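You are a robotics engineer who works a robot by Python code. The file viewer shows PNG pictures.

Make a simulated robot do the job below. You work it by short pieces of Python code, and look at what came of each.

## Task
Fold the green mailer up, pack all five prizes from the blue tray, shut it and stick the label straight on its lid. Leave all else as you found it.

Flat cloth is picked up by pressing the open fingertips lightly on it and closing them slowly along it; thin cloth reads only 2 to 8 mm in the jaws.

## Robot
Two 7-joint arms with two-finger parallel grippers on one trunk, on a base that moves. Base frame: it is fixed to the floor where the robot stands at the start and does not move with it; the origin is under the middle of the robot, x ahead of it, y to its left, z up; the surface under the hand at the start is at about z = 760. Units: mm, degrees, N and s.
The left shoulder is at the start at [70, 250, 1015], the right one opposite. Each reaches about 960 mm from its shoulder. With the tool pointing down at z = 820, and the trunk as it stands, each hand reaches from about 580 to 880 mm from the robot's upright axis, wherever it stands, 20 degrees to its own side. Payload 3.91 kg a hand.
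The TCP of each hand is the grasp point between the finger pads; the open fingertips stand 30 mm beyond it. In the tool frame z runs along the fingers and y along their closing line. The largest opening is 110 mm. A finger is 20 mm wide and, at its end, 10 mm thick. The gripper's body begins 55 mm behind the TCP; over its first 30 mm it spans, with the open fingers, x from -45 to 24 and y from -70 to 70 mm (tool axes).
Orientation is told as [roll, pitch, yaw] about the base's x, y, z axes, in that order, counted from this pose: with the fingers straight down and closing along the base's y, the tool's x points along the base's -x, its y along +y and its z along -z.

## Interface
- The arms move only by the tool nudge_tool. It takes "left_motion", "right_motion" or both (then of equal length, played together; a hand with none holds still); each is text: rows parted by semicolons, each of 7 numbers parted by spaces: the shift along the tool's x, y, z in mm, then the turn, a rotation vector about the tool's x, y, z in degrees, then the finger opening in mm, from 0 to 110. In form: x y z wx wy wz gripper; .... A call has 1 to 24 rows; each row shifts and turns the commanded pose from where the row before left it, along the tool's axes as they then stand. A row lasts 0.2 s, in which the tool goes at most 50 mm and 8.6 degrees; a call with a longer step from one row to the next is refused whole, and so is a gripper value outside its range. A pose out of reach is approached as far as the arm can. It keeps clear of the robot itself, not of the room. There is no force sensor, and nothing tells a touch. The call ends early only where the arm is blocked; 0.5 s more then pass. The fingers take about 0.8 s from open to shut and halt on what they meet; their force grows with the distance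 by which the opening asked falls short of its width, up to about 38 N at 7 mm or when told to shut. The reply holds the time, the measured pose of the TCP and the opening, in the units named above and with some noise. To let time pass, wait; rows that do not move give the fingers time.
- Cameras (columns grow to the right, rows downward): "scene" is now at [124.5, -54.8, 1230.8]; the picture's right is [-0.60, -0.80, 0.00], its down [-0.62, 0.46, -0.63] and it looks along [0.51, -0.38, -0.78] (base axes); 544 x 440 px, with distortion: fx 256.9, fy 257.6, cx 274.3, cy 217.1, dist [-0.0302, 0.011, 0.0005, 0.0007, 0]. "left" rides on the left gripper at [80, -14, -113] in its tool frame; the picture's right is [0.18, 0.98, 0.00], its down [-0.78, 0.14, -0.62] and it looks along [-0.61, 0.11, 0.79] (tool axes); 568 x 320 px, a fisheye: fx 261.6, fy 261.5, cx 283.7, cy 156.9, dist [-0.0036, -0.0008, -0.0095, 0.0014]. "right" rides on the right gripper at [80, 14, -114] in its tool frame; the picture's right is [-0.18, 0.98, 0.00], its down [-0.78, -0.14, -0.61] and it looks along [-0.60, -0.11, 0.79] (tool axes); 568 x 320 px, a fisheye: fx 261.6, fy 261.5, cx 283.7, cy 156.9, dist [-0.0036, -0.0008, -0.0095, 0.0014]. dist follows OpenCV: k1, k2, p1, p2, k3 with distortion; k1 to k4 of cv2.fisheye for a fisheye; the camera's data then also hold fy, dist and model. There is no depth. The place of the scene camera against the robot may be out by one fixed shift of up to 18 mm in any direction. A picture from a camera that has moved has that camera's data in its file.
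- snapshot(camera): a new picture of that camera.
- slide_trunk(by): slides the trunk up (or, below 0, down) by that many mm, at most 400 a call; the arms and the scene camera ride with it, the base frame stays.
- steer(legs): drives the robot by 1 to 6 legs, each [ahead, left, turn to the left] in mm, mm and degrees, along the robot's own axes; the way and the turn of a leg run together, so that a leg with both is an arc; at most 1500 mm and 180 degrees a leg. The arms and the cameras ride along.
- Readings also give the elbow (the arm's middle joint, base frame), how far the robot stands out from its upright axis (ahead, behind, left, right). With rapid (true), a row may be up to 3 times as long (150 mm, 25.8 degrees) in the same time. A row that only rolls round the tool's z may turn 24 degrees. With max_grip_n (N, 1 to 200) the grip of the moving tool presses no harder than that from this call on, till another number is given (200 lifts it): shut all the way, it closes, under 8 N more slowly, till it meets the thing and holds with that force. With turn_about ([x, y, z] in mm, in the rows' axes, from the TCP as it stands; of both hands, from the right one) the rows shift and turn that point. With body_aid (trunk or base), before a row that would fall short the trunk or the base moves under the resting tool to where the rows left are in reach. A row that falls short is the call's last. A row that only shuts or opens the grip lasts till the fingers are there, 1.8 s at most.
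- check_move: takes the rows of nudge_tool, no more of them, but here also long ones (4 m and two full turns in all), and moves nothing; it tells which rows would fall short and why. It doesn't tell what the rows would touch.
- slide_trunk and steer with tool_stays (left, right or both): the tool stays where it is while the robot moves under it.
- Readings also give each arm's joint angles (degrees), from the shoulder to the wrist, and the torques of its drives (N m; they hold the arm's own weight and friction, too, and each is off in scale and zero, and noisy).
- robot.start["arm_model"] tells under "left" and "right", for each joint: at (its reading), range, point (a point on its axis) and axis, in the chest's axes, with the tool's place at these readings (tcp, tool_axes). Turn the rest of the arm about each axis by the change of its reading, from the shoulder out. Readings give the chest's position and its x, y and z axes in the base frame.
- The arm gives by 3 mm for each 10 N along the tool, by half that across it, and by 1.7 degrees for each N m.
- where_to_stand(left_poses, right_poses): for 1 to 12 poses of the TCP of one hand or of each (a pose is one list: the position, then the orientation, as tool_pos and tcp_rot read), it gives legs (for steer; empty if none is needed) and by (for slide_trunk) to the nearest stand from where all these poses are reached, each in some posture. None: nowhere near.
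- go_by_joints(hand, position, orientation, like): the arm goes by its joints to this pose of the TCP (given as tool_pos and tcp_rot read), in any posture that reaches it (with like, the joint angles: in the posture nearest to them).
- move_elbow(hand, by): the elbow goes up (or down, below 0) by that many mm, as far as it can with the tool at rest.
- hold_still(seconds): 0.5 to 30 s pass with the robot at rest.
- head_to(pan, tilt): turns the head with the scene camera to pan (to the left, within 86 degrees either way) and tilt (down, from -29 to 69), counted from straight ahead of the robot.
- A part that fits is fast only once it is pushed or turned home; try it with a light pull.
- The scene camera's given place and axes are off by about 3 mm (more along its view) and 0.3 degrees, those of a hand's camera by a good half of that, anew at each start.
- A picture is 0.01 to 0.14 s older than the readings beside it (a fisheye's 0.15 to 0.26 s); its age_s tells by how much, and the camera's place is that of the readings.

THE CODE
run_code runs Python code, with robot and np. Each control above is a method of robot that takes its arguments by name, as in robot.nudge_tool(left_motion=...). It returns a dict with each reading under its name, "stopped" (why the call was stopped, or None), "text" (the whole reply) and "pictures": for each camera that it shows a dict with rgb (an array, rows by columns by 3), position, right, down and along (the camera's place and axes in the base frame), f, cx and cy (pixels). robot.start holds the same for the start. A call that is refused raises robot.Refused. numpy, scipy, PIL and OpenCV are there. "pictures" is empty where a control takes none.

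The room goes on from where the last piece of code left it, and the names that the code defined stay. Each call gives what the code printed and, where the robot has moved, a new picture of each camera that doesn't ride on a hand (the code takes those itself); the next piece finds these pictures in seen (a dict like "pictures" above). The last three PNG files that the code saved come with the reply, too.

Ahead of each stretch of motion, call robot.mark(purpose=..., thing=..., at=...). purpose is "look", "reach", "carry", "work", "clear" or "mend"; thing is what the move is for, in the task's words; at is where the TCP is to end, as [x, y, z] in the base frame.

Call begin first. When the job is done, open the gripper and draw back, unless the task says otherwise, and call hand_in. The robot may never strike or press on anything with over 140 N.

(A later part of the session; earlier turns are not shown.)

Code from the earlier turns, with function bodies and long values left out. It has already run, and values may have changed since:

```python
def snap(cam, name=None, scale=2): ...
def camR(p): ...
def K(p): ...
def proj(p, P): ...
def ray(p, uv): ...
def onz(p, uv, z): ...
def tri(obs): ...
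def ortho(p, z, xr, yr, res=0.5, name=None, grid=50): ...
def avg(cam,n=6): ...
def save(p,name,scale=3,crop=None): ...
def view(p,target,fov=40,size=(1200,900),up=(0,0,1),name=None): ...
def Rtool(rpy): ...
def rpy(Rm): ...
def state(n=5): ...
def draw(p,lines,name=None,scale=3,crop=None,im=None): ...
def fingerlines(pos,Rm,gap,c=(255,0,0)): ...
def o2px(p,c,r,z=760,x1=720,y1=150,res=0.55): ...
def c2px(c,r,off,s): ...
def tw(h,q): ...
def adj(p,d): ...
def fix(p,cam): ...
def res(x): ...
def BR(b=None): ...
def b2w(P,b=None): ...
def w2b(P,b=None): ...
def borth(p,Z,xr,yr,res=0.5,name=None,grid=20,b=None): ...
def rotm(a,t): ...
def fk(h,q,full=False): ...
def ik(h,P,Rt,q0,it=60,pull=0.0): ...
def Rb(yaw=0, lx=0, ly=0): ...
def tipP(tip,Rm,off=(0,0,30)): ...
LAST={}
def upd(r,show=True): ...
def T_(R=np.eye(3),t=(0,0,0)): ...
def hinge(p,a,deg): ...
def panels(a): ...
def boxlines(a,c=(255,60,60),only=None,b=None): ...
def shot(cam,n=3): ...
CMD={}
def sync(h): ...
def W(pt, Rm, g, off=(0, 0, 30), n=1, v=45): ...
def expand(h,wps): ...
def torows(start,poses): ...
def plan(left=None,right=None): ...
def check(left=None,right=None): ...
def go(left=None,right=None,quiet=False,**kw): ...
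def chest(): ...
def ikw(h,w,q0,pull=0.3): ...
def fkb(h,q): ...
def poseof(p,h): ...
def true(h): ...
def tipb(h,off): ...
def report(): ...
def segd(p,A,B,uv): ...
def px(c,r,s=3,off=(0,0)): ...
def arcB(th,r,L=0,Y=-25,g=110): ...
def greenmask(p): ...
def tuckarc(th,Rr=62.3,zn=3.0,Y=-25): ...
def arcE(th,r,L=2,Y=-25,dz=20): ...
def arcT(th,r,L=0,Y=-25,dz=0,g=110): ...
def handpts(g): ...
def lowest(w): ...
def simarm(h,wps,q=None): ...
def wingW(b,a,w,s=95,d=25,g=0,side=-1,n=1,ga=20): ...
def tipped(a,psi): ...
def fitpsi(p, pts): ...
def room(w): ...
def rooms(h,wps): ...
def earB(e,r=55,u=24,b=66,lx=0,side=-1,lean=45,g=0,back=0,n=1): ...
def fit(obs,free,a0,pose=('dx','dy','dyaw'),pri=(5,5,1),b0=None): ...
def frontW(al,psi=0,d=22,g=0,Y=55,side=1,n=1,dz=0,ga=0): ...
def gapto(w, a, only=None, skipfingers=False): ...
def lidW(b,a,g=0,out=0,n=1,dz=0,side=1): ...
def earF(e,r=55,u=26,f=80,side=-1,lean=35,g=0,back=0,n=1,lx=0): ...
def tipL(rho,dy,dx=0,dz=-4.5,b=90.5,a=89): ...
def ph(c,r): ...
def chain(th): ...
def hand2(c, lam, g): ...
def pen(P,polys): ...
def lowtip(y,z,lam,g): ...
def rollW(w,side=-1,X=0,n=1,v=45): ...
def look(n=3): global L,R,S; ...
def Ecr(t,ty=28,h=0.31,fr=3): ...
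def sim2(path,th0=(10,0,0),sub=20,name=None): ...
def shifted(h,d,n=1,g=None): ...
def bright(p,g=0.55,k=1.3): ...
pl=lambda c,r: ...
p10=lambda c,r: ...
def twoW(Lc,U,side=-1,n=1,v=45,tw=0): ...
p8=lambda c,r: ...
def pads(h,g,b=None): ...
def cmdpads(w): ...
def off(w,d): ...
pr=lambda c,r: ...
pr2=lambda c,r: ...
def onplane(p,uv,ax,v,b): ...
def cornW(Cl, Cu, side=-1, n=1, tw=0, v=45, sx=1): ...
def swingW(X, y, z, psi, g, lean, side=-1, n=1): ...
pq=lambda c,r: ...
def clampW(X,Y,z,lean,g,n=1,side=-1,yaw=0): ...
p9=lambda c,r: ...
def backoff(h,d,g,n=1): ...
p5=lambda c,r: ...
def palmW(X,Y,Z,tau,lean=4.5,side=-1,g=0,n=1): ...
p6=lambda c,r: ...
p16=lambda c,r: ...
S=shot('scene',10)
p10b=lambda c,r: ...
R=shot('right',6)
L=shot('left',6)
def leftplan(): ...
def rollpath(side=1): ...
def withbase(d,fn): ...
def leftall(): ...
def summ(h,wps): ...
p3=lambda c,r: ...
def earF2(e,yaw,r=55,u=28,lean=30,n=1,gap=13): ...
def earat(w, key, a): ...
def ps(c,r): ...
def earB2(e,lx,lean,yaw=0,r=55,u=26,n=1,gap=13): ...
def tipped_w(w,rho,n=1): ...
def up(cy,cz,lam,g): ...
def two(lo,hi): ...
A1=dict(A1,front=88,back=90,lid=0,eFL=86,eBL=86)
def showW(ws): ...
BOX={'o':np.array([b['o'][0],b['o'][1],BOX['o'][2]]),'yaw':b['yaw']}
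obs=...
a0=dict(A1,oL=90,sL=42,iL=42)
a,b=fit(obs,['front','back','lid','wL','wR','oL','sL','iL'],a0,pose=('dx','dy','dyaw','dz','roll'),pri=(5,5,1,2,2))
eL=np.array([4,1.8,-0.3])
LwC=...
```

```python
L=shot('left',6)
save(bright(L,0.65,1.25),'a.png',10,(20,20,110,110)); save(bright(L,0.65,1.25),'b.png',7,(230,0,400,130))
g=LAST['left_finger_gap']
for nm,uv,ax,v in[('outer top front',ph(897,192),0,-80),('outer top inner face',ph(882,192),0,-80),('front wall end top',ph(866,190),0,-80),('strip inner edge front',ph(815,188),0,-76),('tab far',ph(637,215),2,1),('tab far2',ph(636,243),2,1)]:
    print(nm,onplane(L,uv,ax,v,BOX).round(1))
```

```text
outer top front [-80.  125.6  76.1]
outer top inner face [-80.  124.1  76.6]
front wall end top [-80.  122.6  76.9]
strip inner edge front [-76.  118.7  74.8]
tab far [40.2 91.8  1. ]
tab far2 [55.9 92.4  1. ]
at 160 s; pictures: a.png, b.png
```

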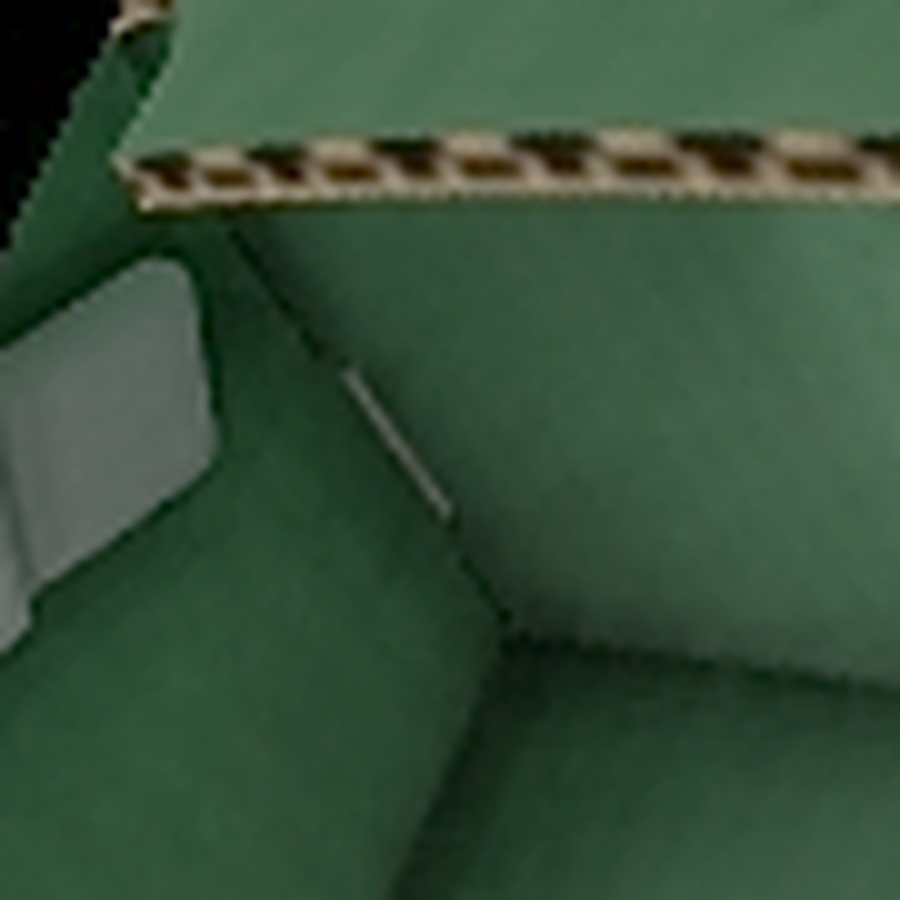

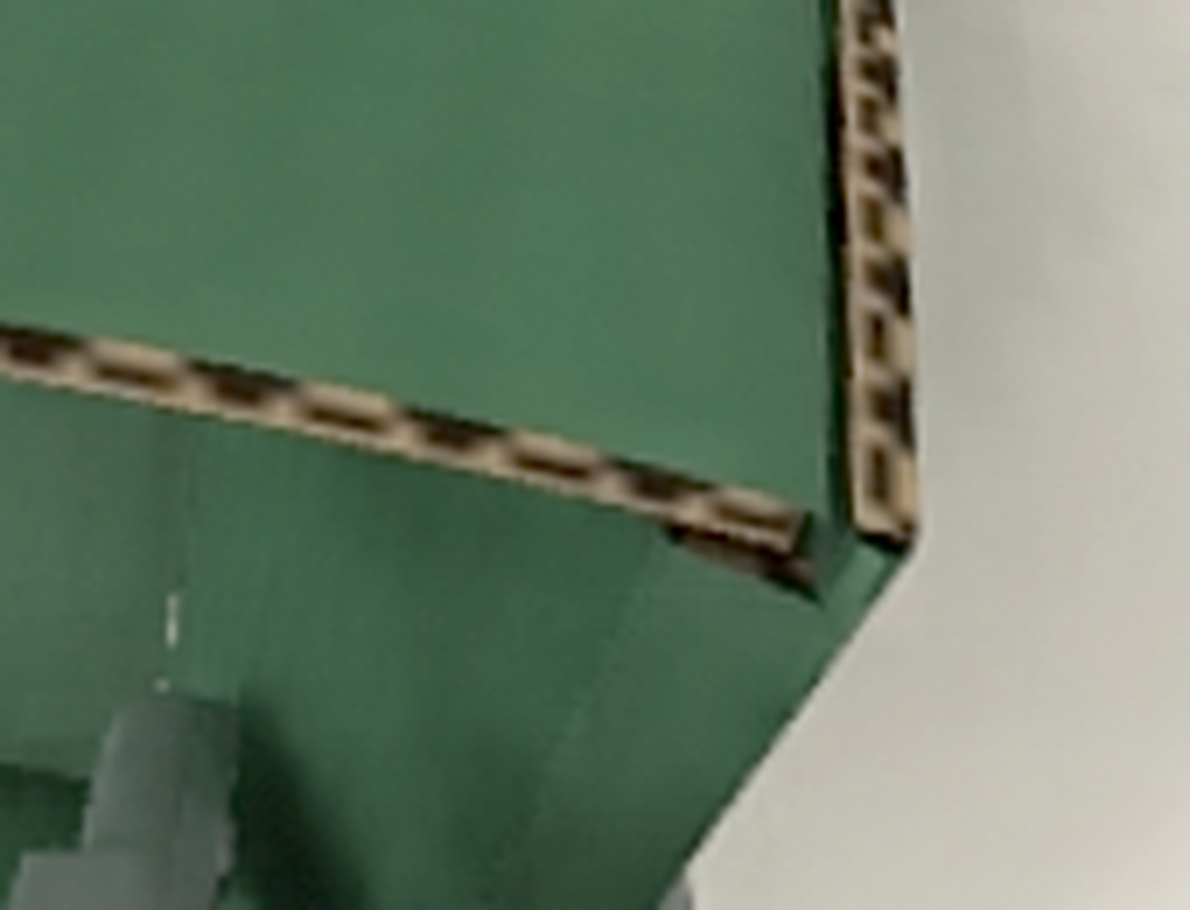

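```python
L_before=L
def tipW(X,Y,Z,tau,lean,g,n=1,side=1): return W([X,Y,Z],Rb(0,-tau,-side*lean),g,n=n)
LwD=[tipW(18.6,121.6,32,31,1,14,2),tipW(18.6,123.6,34.5,31,3,0,2),tipW(18.6,123.6,34.5,31,3,0,3)]
robot.mark(purpose='work',thing='left inner wall of the green mailer',at=list(map(float,LwD[-1]['P'])))
r=go(left=LwD,max_grip_n=7)
look(4); print(pads('left',LAST['left_finger_gap']))
save(bright(L,0.65,1.25),'l.png',2.5); save(bright(R,0.55,1.4),'r.png',6,(400,50,568,260)); save(bright(L,0.65,1.25),'b.png',7,(230,0,400,130))
```

```text
t 161.5 rows 7
 left: tip [ 16.4 117.7  34.7] err [-2.5 -5.1  0. ] [-1.5 -0.7 -0.6] rd [-2.8 -4.1  2.7] gap 23.5 q [  92.   39. -126.  124.   36.  -68.  107.] tau [18.6  1.3  4.3  0.9  0.1 -2.  -0.1] elb [-106.  437.  405.]
 right: tip [   6.3 -116.9   17.9] err [-0.1  2.3  4.9] [ 0.1 -0.2 -0.3] rd [-1.4  3.5  4.4] gap 9.2 q [ 67.  29. -97. 116.  35. -83.  92.] tau [15.5  2.4  4.8  2.8  0.4 -0.7 -0.1] elb [-134. -482.  263.]
[array([ 24.8, 105.7,  39.6]), array([  7.7, 106.2,  29.1]), array([ 25. , 129.2,  40.2]), array([  8. , 129.7,  29.7])]
at 162 s; pictures: scene, l.png, r.png, b.png
```

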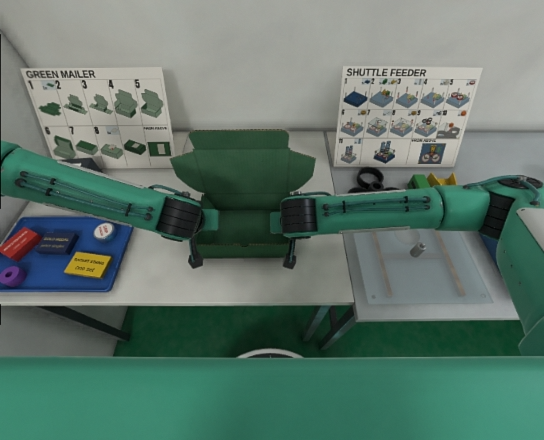

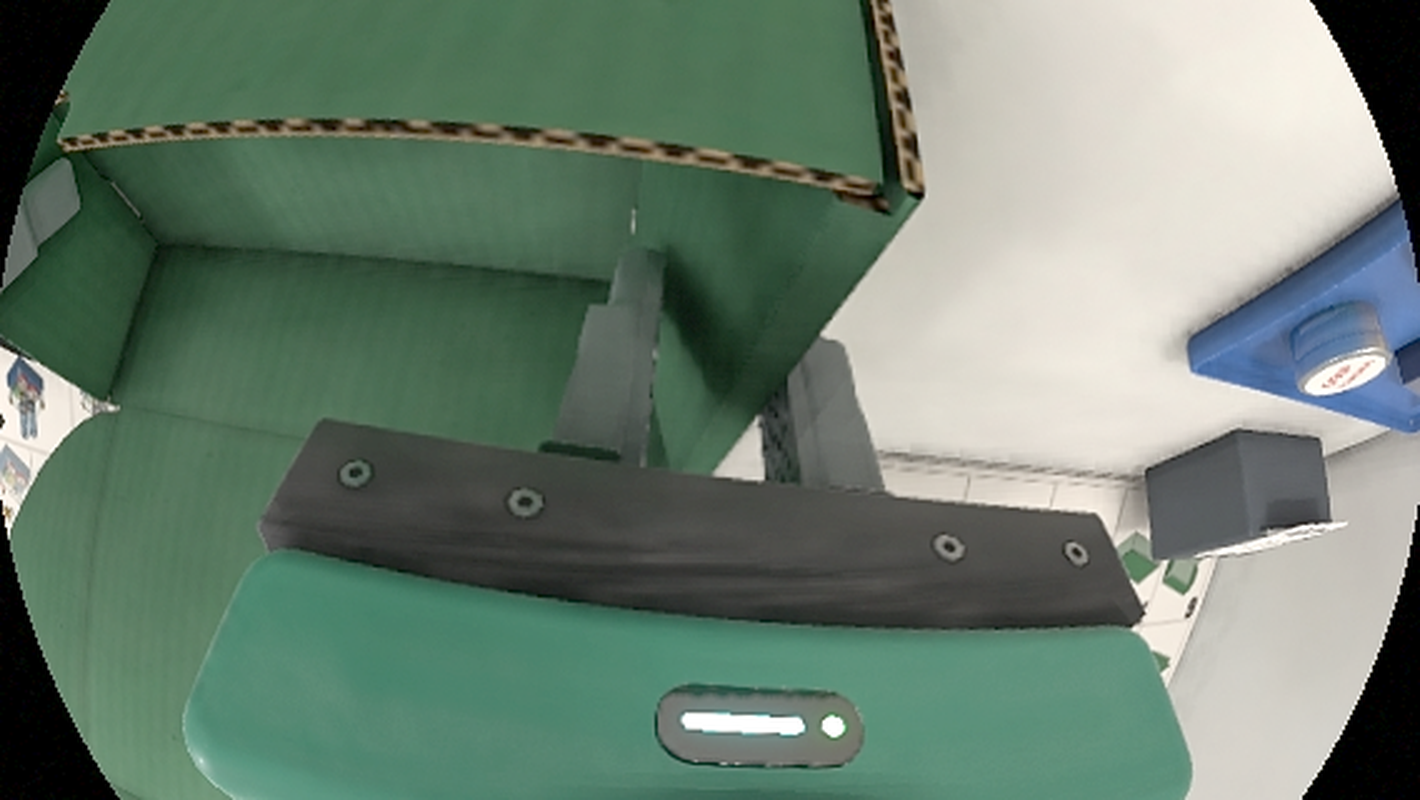

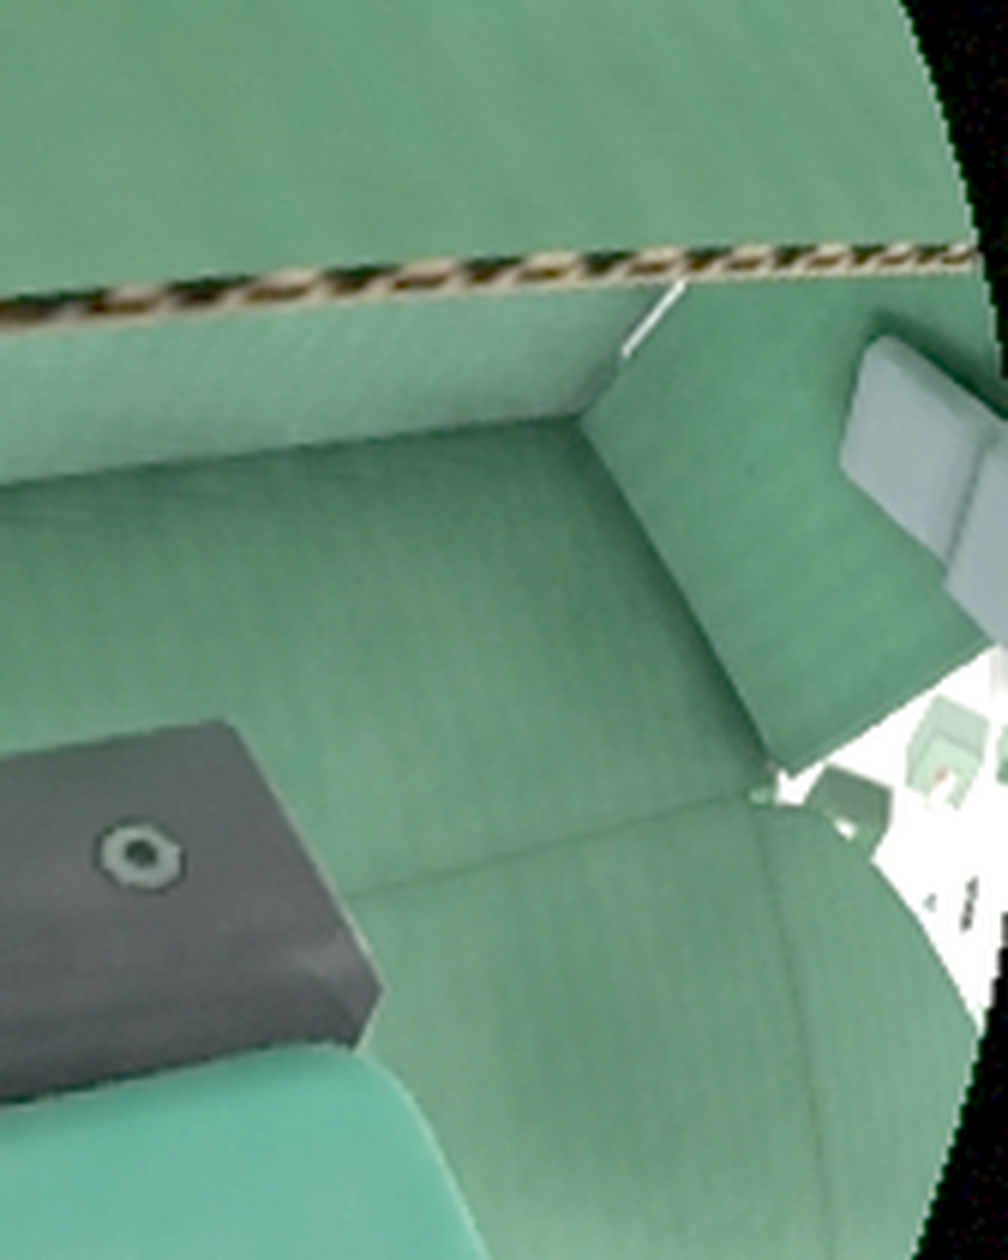

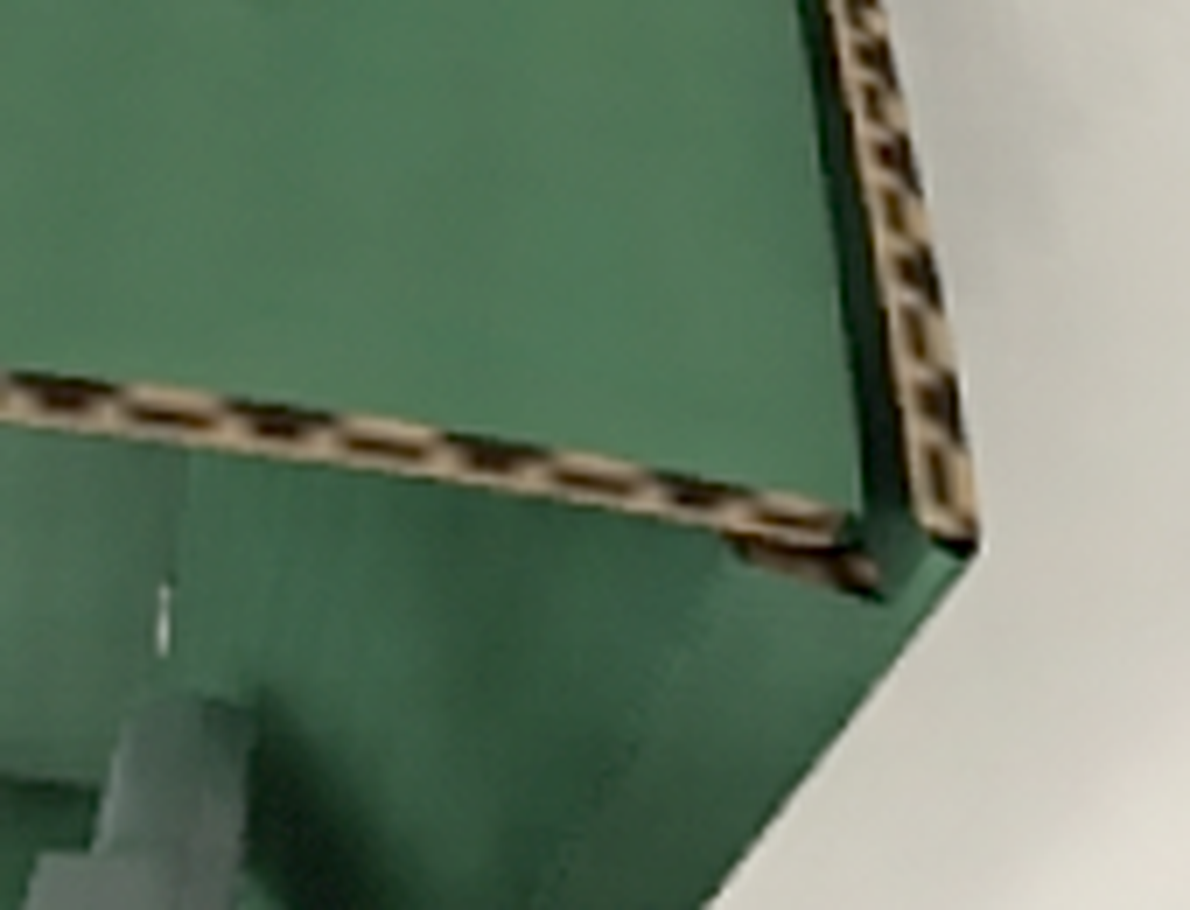

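```python
LwD=[tipW(18.6,123.2,39,31,3,0,2),tipW(18.6,123.4,39,31,3,0,3)]
robot.mark(purpose='work',thing='left inner wall of the green mailer',at=list(map(float,LwD[-1]['P'])))
r=go(left=LwD)
look(4); print(pads('left',LAST['left_finger_gap']))
save(bright(L,0.65,1.25),'l.png',2.5); save(bright(R,0.55,1.4),'r.png',6,(400,50,568,260)); save(bright(L,0.65,1.25),'b.png',7,(230,0,400,130))
```

```text
t 162.6 rows 5
 left: tip [ 17.2 118.4  38.6] err [-1.7 -4.3 -0.5] [-1.1 -0.6 -0.6] rd [-2.8 -4.7  0.4] gap 23.4 q [  92.   39. -126.  125.   36.  -68.  106.] tau [20.   1.5  6.3  1.1 -0.4 -1.9 -0.1] elb [-107.  437.  407.]
 right: tip [   6.8 -115.6   18. ] err [0.4 3.4 5. ] [ 0.6 -0.2 -0.3] rd [-1.3  4.   4.4] gap 9.2 q [ 67.  29. -97. 116.  35. -82.  92.] tau [15.3  3.3  4.5  2.5  0.5 -0.9 -0.3] elb [-136. -478.  266.]
[array([ 25.6, 106.5,  43.5]), array([  8.6, 107. ,  33. ]), array([ 25.8, 129.8,  44.2]), array([  8.8, 130.4,  33.8])]
at 163 s; pictures: scene, l.png, r.png, b.png
```

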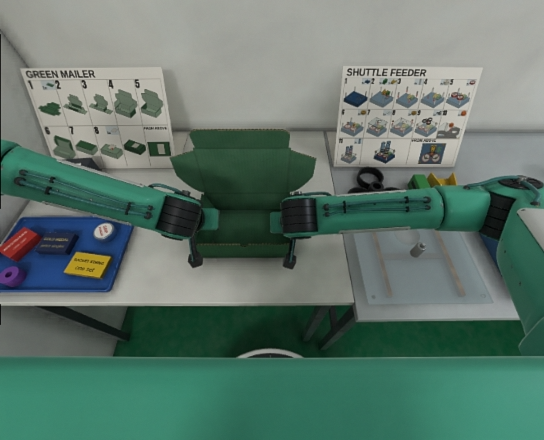

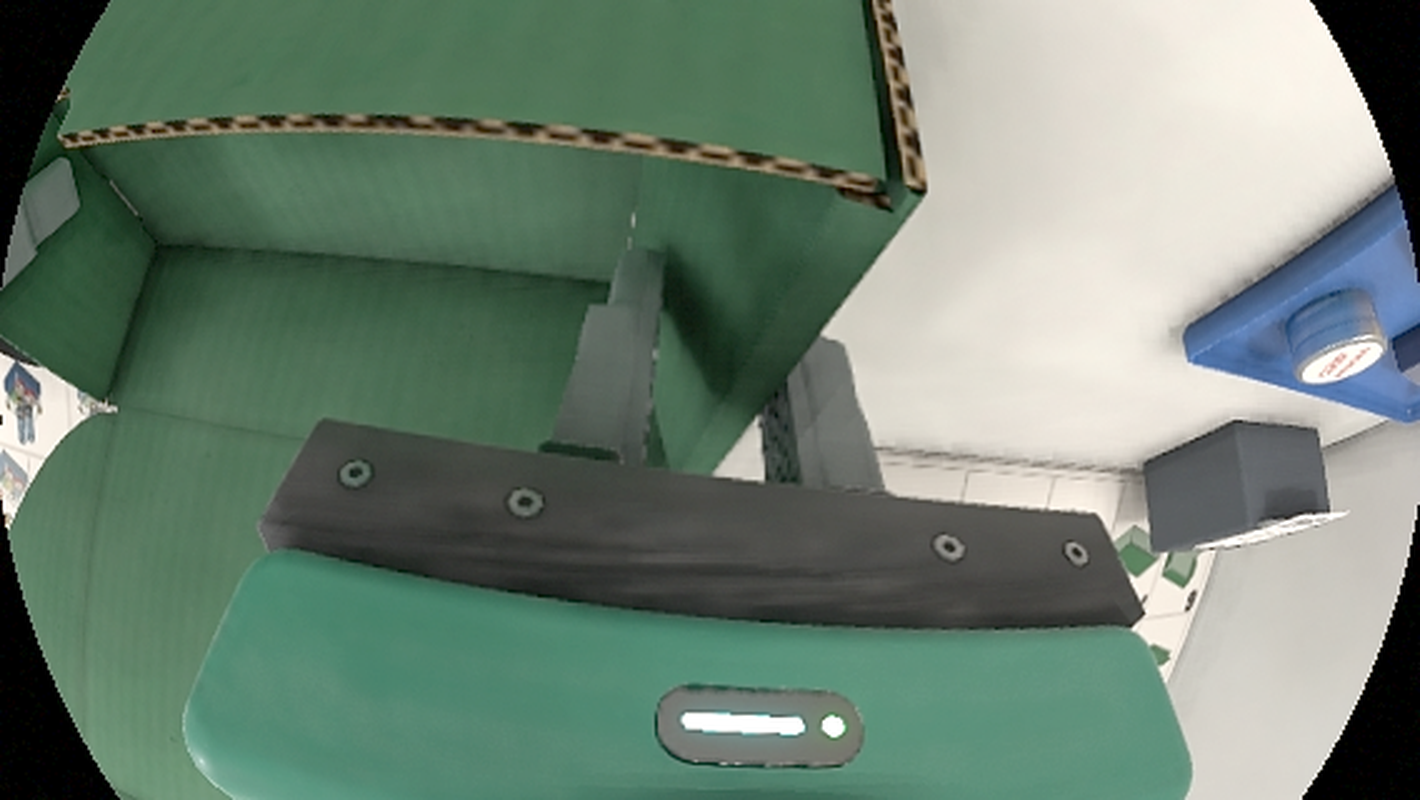

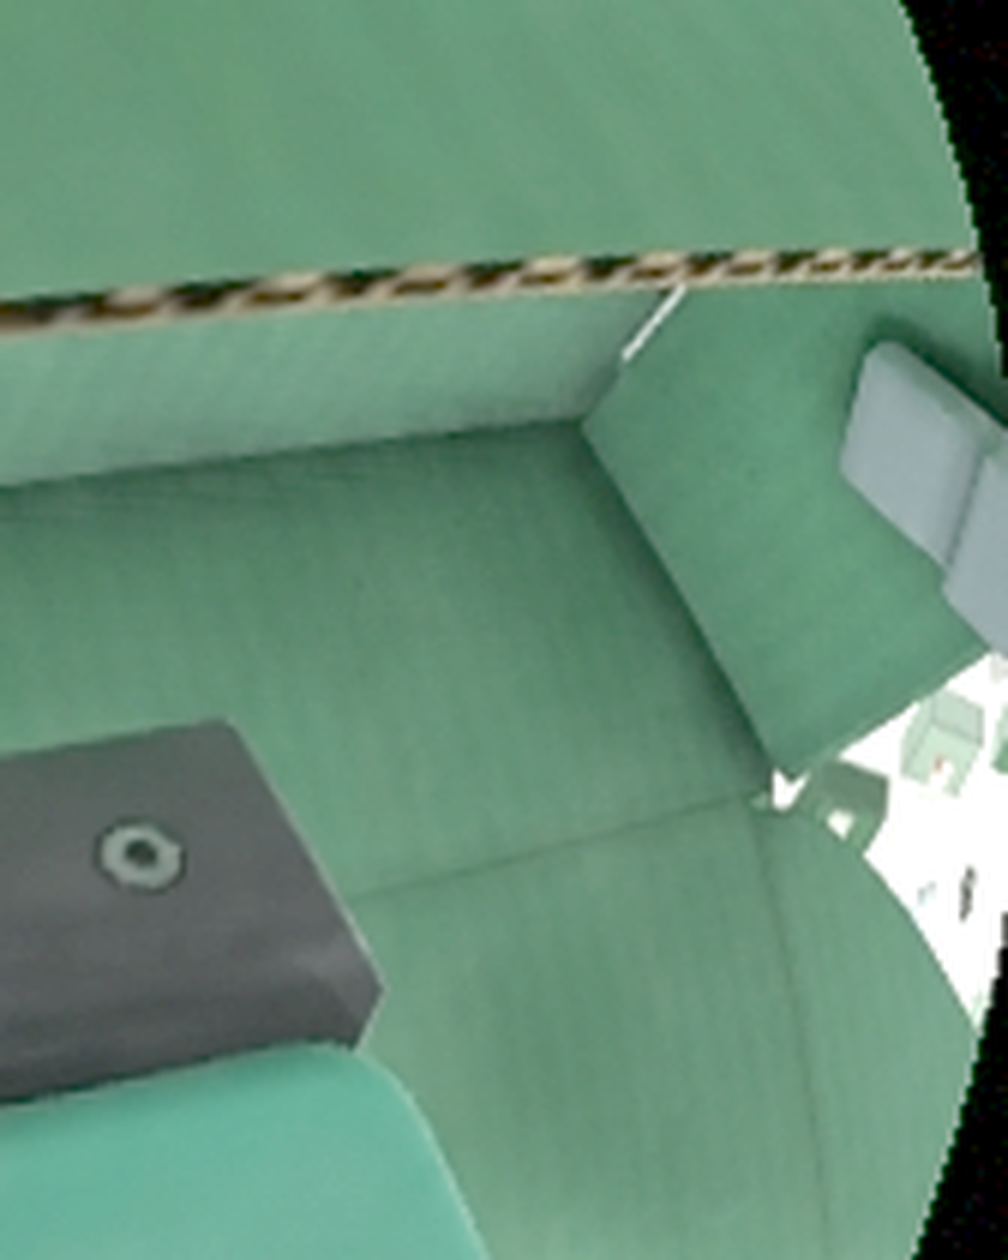

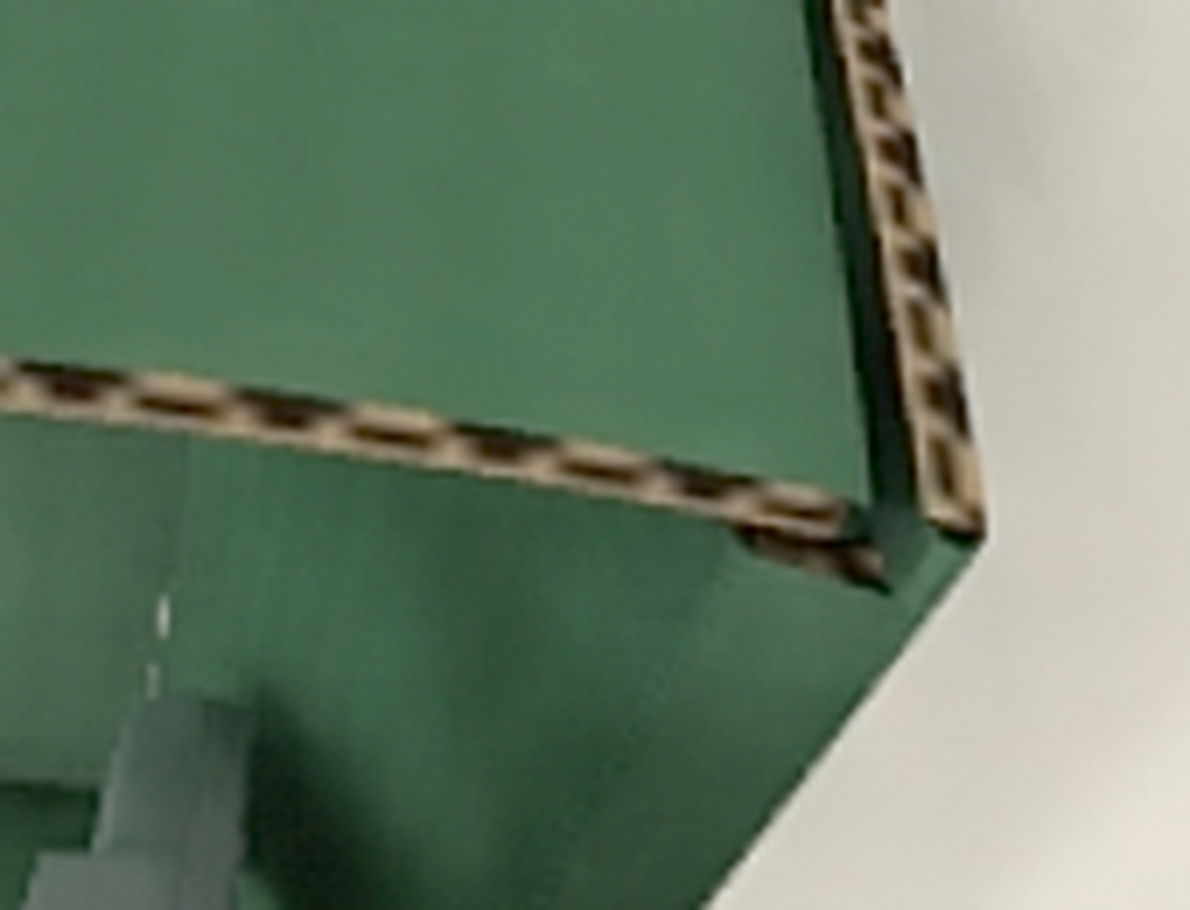

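```python
LwD=[tipW(18.6,123.0,37,31,3,0,2),tipW(18.6,123.4,36.5,31,3,0,2)]
robot.mark(purpose='work',thing='left inner wall of the green mailer',at=list(map(float,LwD[-1]['P'])))
r=go(left=LwD,max_grip_n=25)
look(4); print(pads('left',LAST['left_finger_gap']))
save(bright(L,0.65,1.25),'l.png',2.5); save(bright(R,0.55,1.4),'r.png',6,(400,50,568,260)); save(bright(L,0.65,1.25),'b.png',7,(230,0,400,130))
```

```text
t 163.5 rows 4
 left: tip [ 16.6 119.6  37.3] err [-2.3 -2.7  0.7] [-2.2 -0.7 -0.7] rd [-3.8 -3.2  2.5] gap 19.5 q [  92.   40. -126.  125.   35.  -67.  107.] tau [17.   1.7  5.2  1.2  0.1 -2.  -0.4] elb [-110.  442.  407.]
 right: tip [   6.9 -115.2   18.1] err [0.4 3.9 5. ] [ 0.4 -0.2 -0.2] rd [-0.9  4.6  3.7] gap 9.2 q [ 67.  29. -97. 116.  35. -82.  92.] tau [15.4  3.2  4.6  2.4  0.6 -0.9 -0.1] elb [-136. -478.  262.]
[array([ 25. , 109.6,  42.4]), array([  8. , 110. ,  31.9]), array([ 25.3, 129.1,  42.7]), array([  8.2, 129.5,  32.2])]
at 164 s; pictures: scene, l.png, r.png, b.png
```

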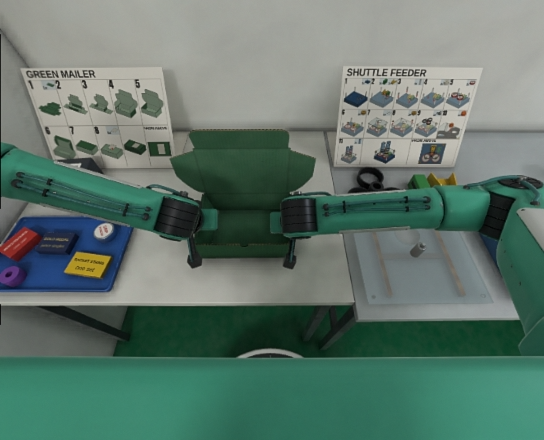

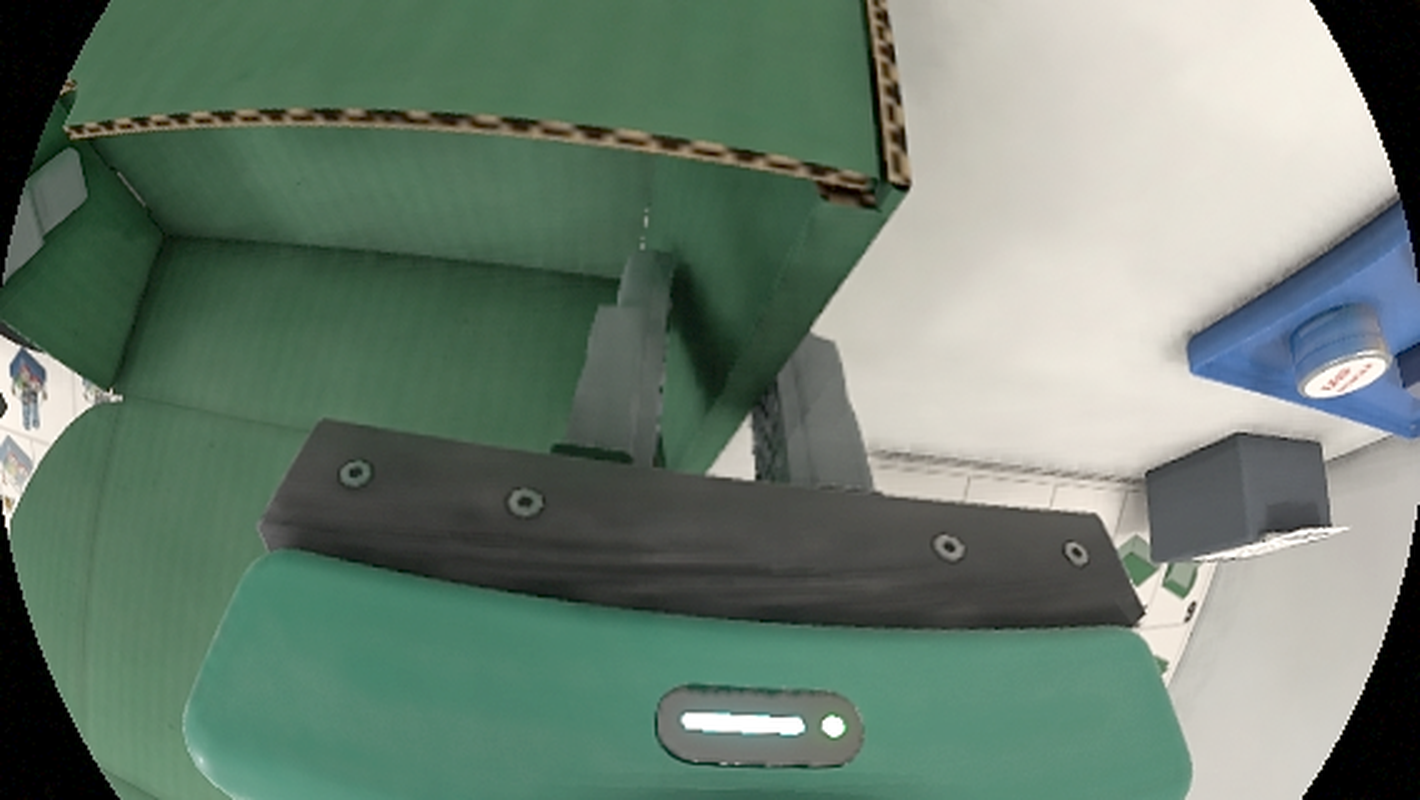

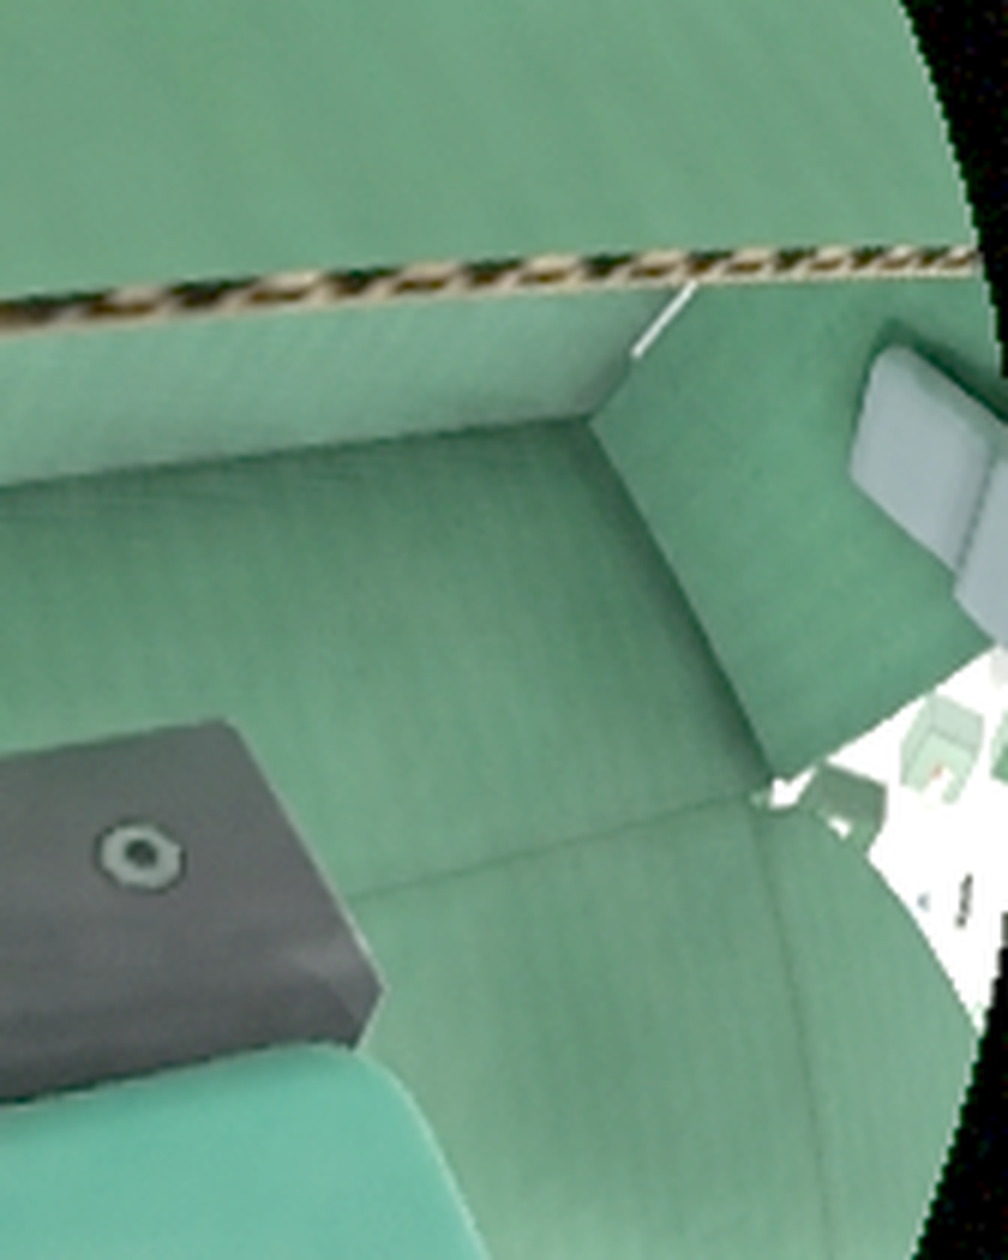

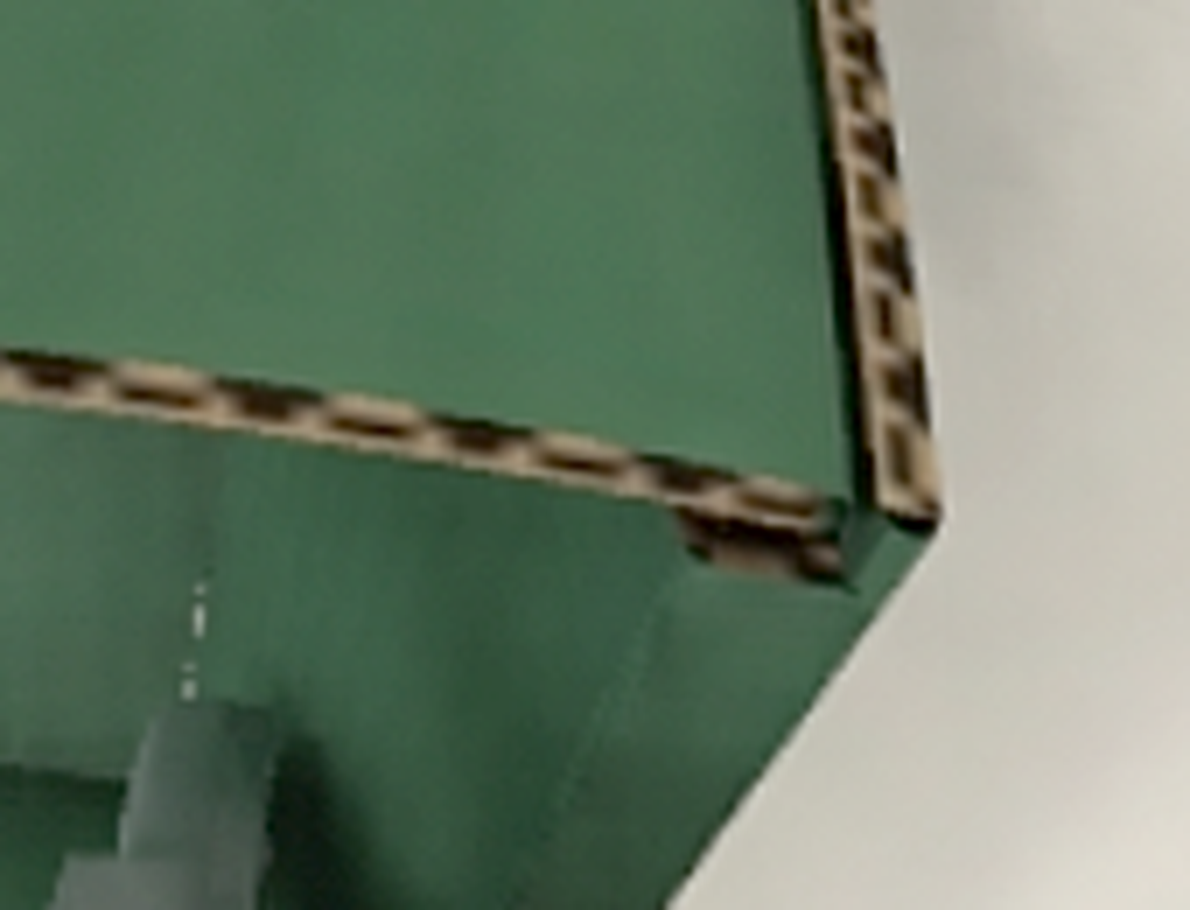

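```python
L=shot('left',6); R=shot('right',6)
r_=robot.snapshot(camera='left'); print({k:r_[k] for k in r_ if 'gap' in k})
rp=lambda c,r: px(c,r,6,(400,50))
X_,e=tri([(R,rp(636,357)),(L,ph(643,248))]); print('tab far end',w2b(X_).round(1),e)
X_,e=tri([(R,rp(591,424)),(L,ph(622,277))]); print('inner wall corner?',w2b(X_).round(1),e)
print('R: tab on X=58',onplane(R,rp(636,357),0,58,BOX).round(1),'corner on X=73',onplane(R,rp(591,424),0,73,BOX).round(1))
for c,r in[(100,472),(300,450),(560,416)]: print('R crease',onplane(R,rp(c,r),0,78,BOX).round(1))
for c,r in[(170,237),(400,254),(610,275)]: print('L crease',onplane(L,ph(c,r),0,78,BOX).round(1))
save(bright(R,0.55,1.4),'a.png',14,(470,80,540,140)); save(bright(L,0.6,1.3),'b.png',12,(225,45,305,130))
```

```text
{}
tab far end [ 58.2 100.5   4.5] [2.4120600317790473, 2.4120600317790517]
inner wall corner? [70.8 94.5  9.3] [2.5016814071020796, 2.501681407102077]
R: tab on X=58 [58.  98.7  7.3] corner on X=73 [73.  95.3 10.9]
R crease [78.  -1.4  4.9]
R crease [78.  35.2  5.9]
R crease [78.  93.3  6.3]
L crease [  78.  -110.     1.2]
L crease [78.  10.1  2.5]
L crease [78.  89.9  2. ]
at 164 s; pictures: a.png, b.png
```

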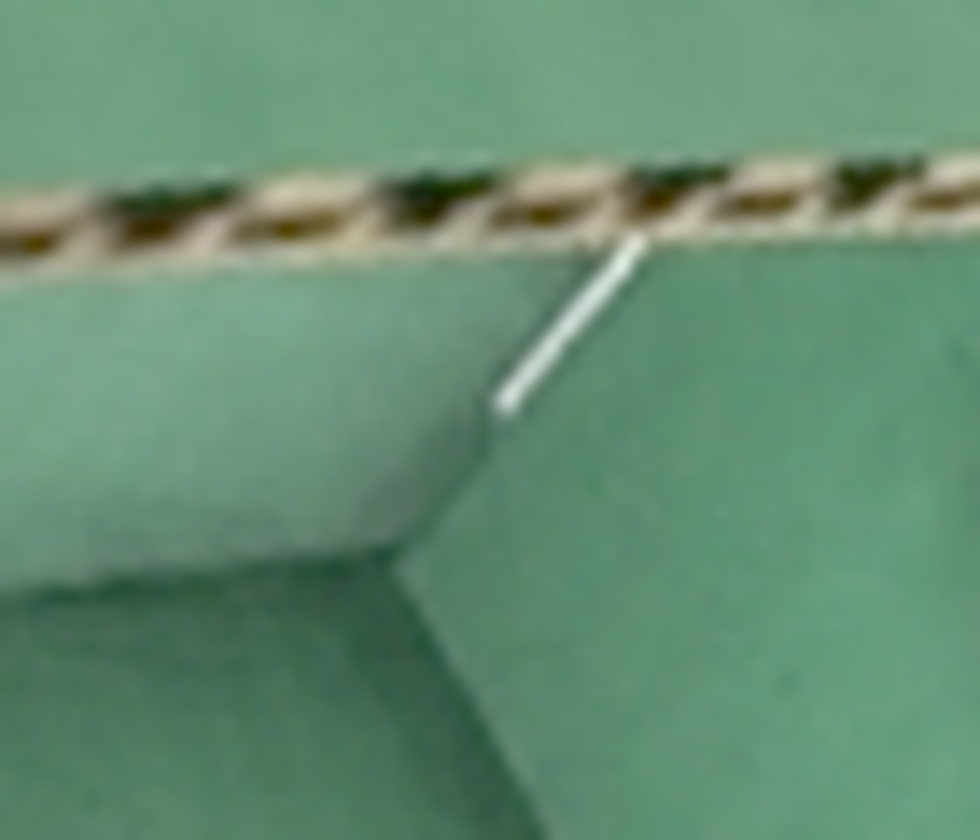

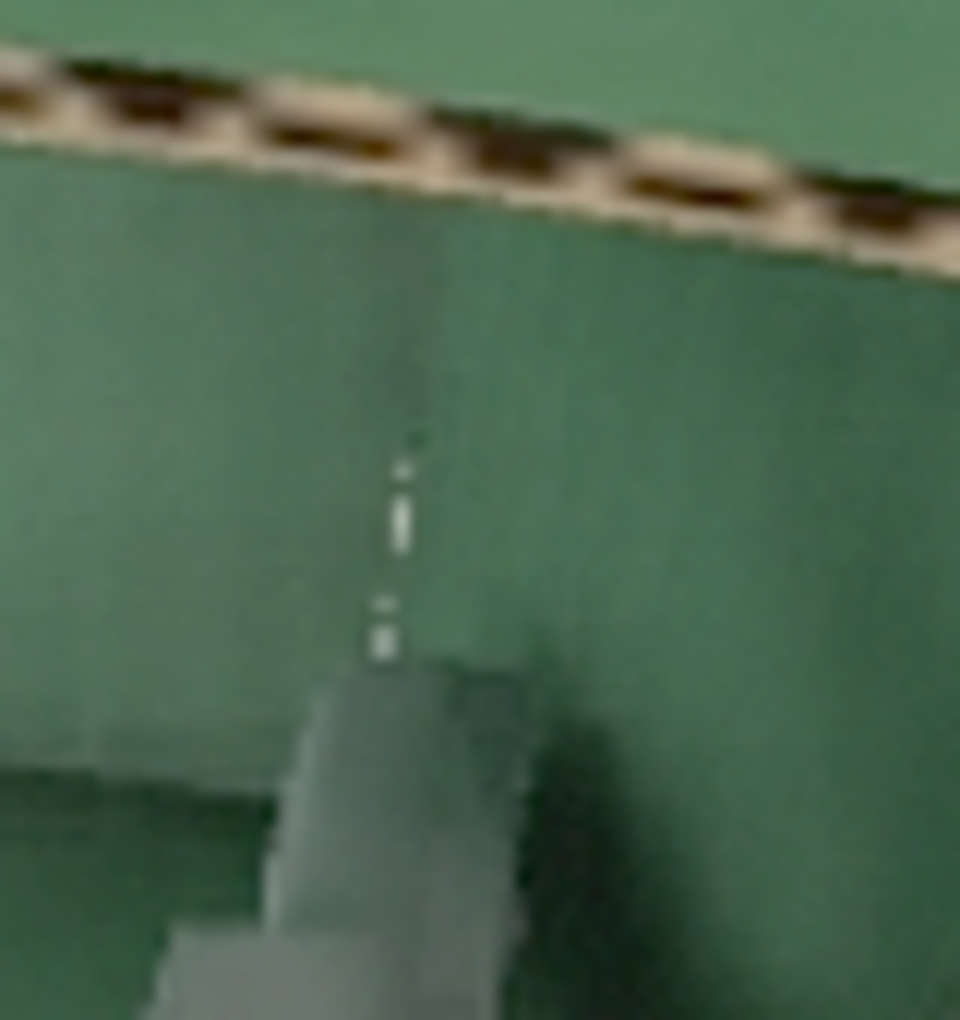

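```python
LwD=[tipW(18.6,118.0,35,31,4,27,1),tipW(20,118.3,22,31,7,33,2),tipW(20,124.4,22.6,31,7,12,3),tipW(20,124.8,22.6,31,7,0,2)]
for w in LwD: print(cmdpads(w))
robot.mark(purpose='work',thing='left inner wall of the green mailer',at=list(map(float,LwD[-1]['P'])))
r=go(left=LwD,max_grip_n=25)
look(4); print(pads('left',LAST['left_finger_gap']))
save(bright(L,0.65,1.25),'l.png',2.5); save(bright(R,0.55,1.4),'r.png',6,(400,50,568,260)); save(bright(L,0.65,1.25),'b.png',7,(230,30,400,160))
```

```text
[array([ 27.2, 104.2,  39.2]), array([ 10. , 104.9,  28.9]), array([ 27.2, 131.1,  41.1]), array([ 10. , 131.8,  30.8])]
[array([ 28.6, 101.3,  25.1]), array([ 11.4, 102.6,  14.9]), array([ 28.6, 134. ,  29.1]), array([ 11.4, 135.3,  18.9])]
[array([ 28.6, 117.8,  27. ]), array([ 11.4, 119.1,  16.8]), array([ 28.6, 129.7,  28.4]), array([ 11.4, 131. ,  18.2])]
[array([ 28.6, 124.2,  27.7]), array([ 11.4, 125.4,  17.5]), array([ 28.6, 124.2,  27.7]), array([ 11.4, 125.4,  17.5])]
t 165.5 rows 8
 left: tip [ 18.2 119.2  27. ] err [-2.3 -4.2  4.2] [-2.7 -1.1 -0.8] rd [-3.3 -3.8  5.6] gap 23.2 q [  91.   38. -126.  124.   36.  -71.  106.] tau [12.1  1.2  1.7  1.8  1.6 -1.9 -0.2] elb [-102.  427.  396.]
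 right: tip [   5.8 -117.    18.2] err [-0.6  2.2  5.2] [ 0.1 -0.2 -0.3] rd [-0.3  3.4  3.9] gap 9.2 q [ 68.  29. -97. 116.  36. -83.  92.] tau [15.1  2.3  5.   3.2  0.7 -0.3 -0.2] elb [-132. -479.  259.]
[array([ 26.6, 107.1,  31.5]), array([  9.6, 108.1,  20.9]), array([ 26.8, 130.3,  33.2]), array([  9.9, 131.3,  22.6])]
at 166 s; pictures: scene, l.png, r.png, b.png
```

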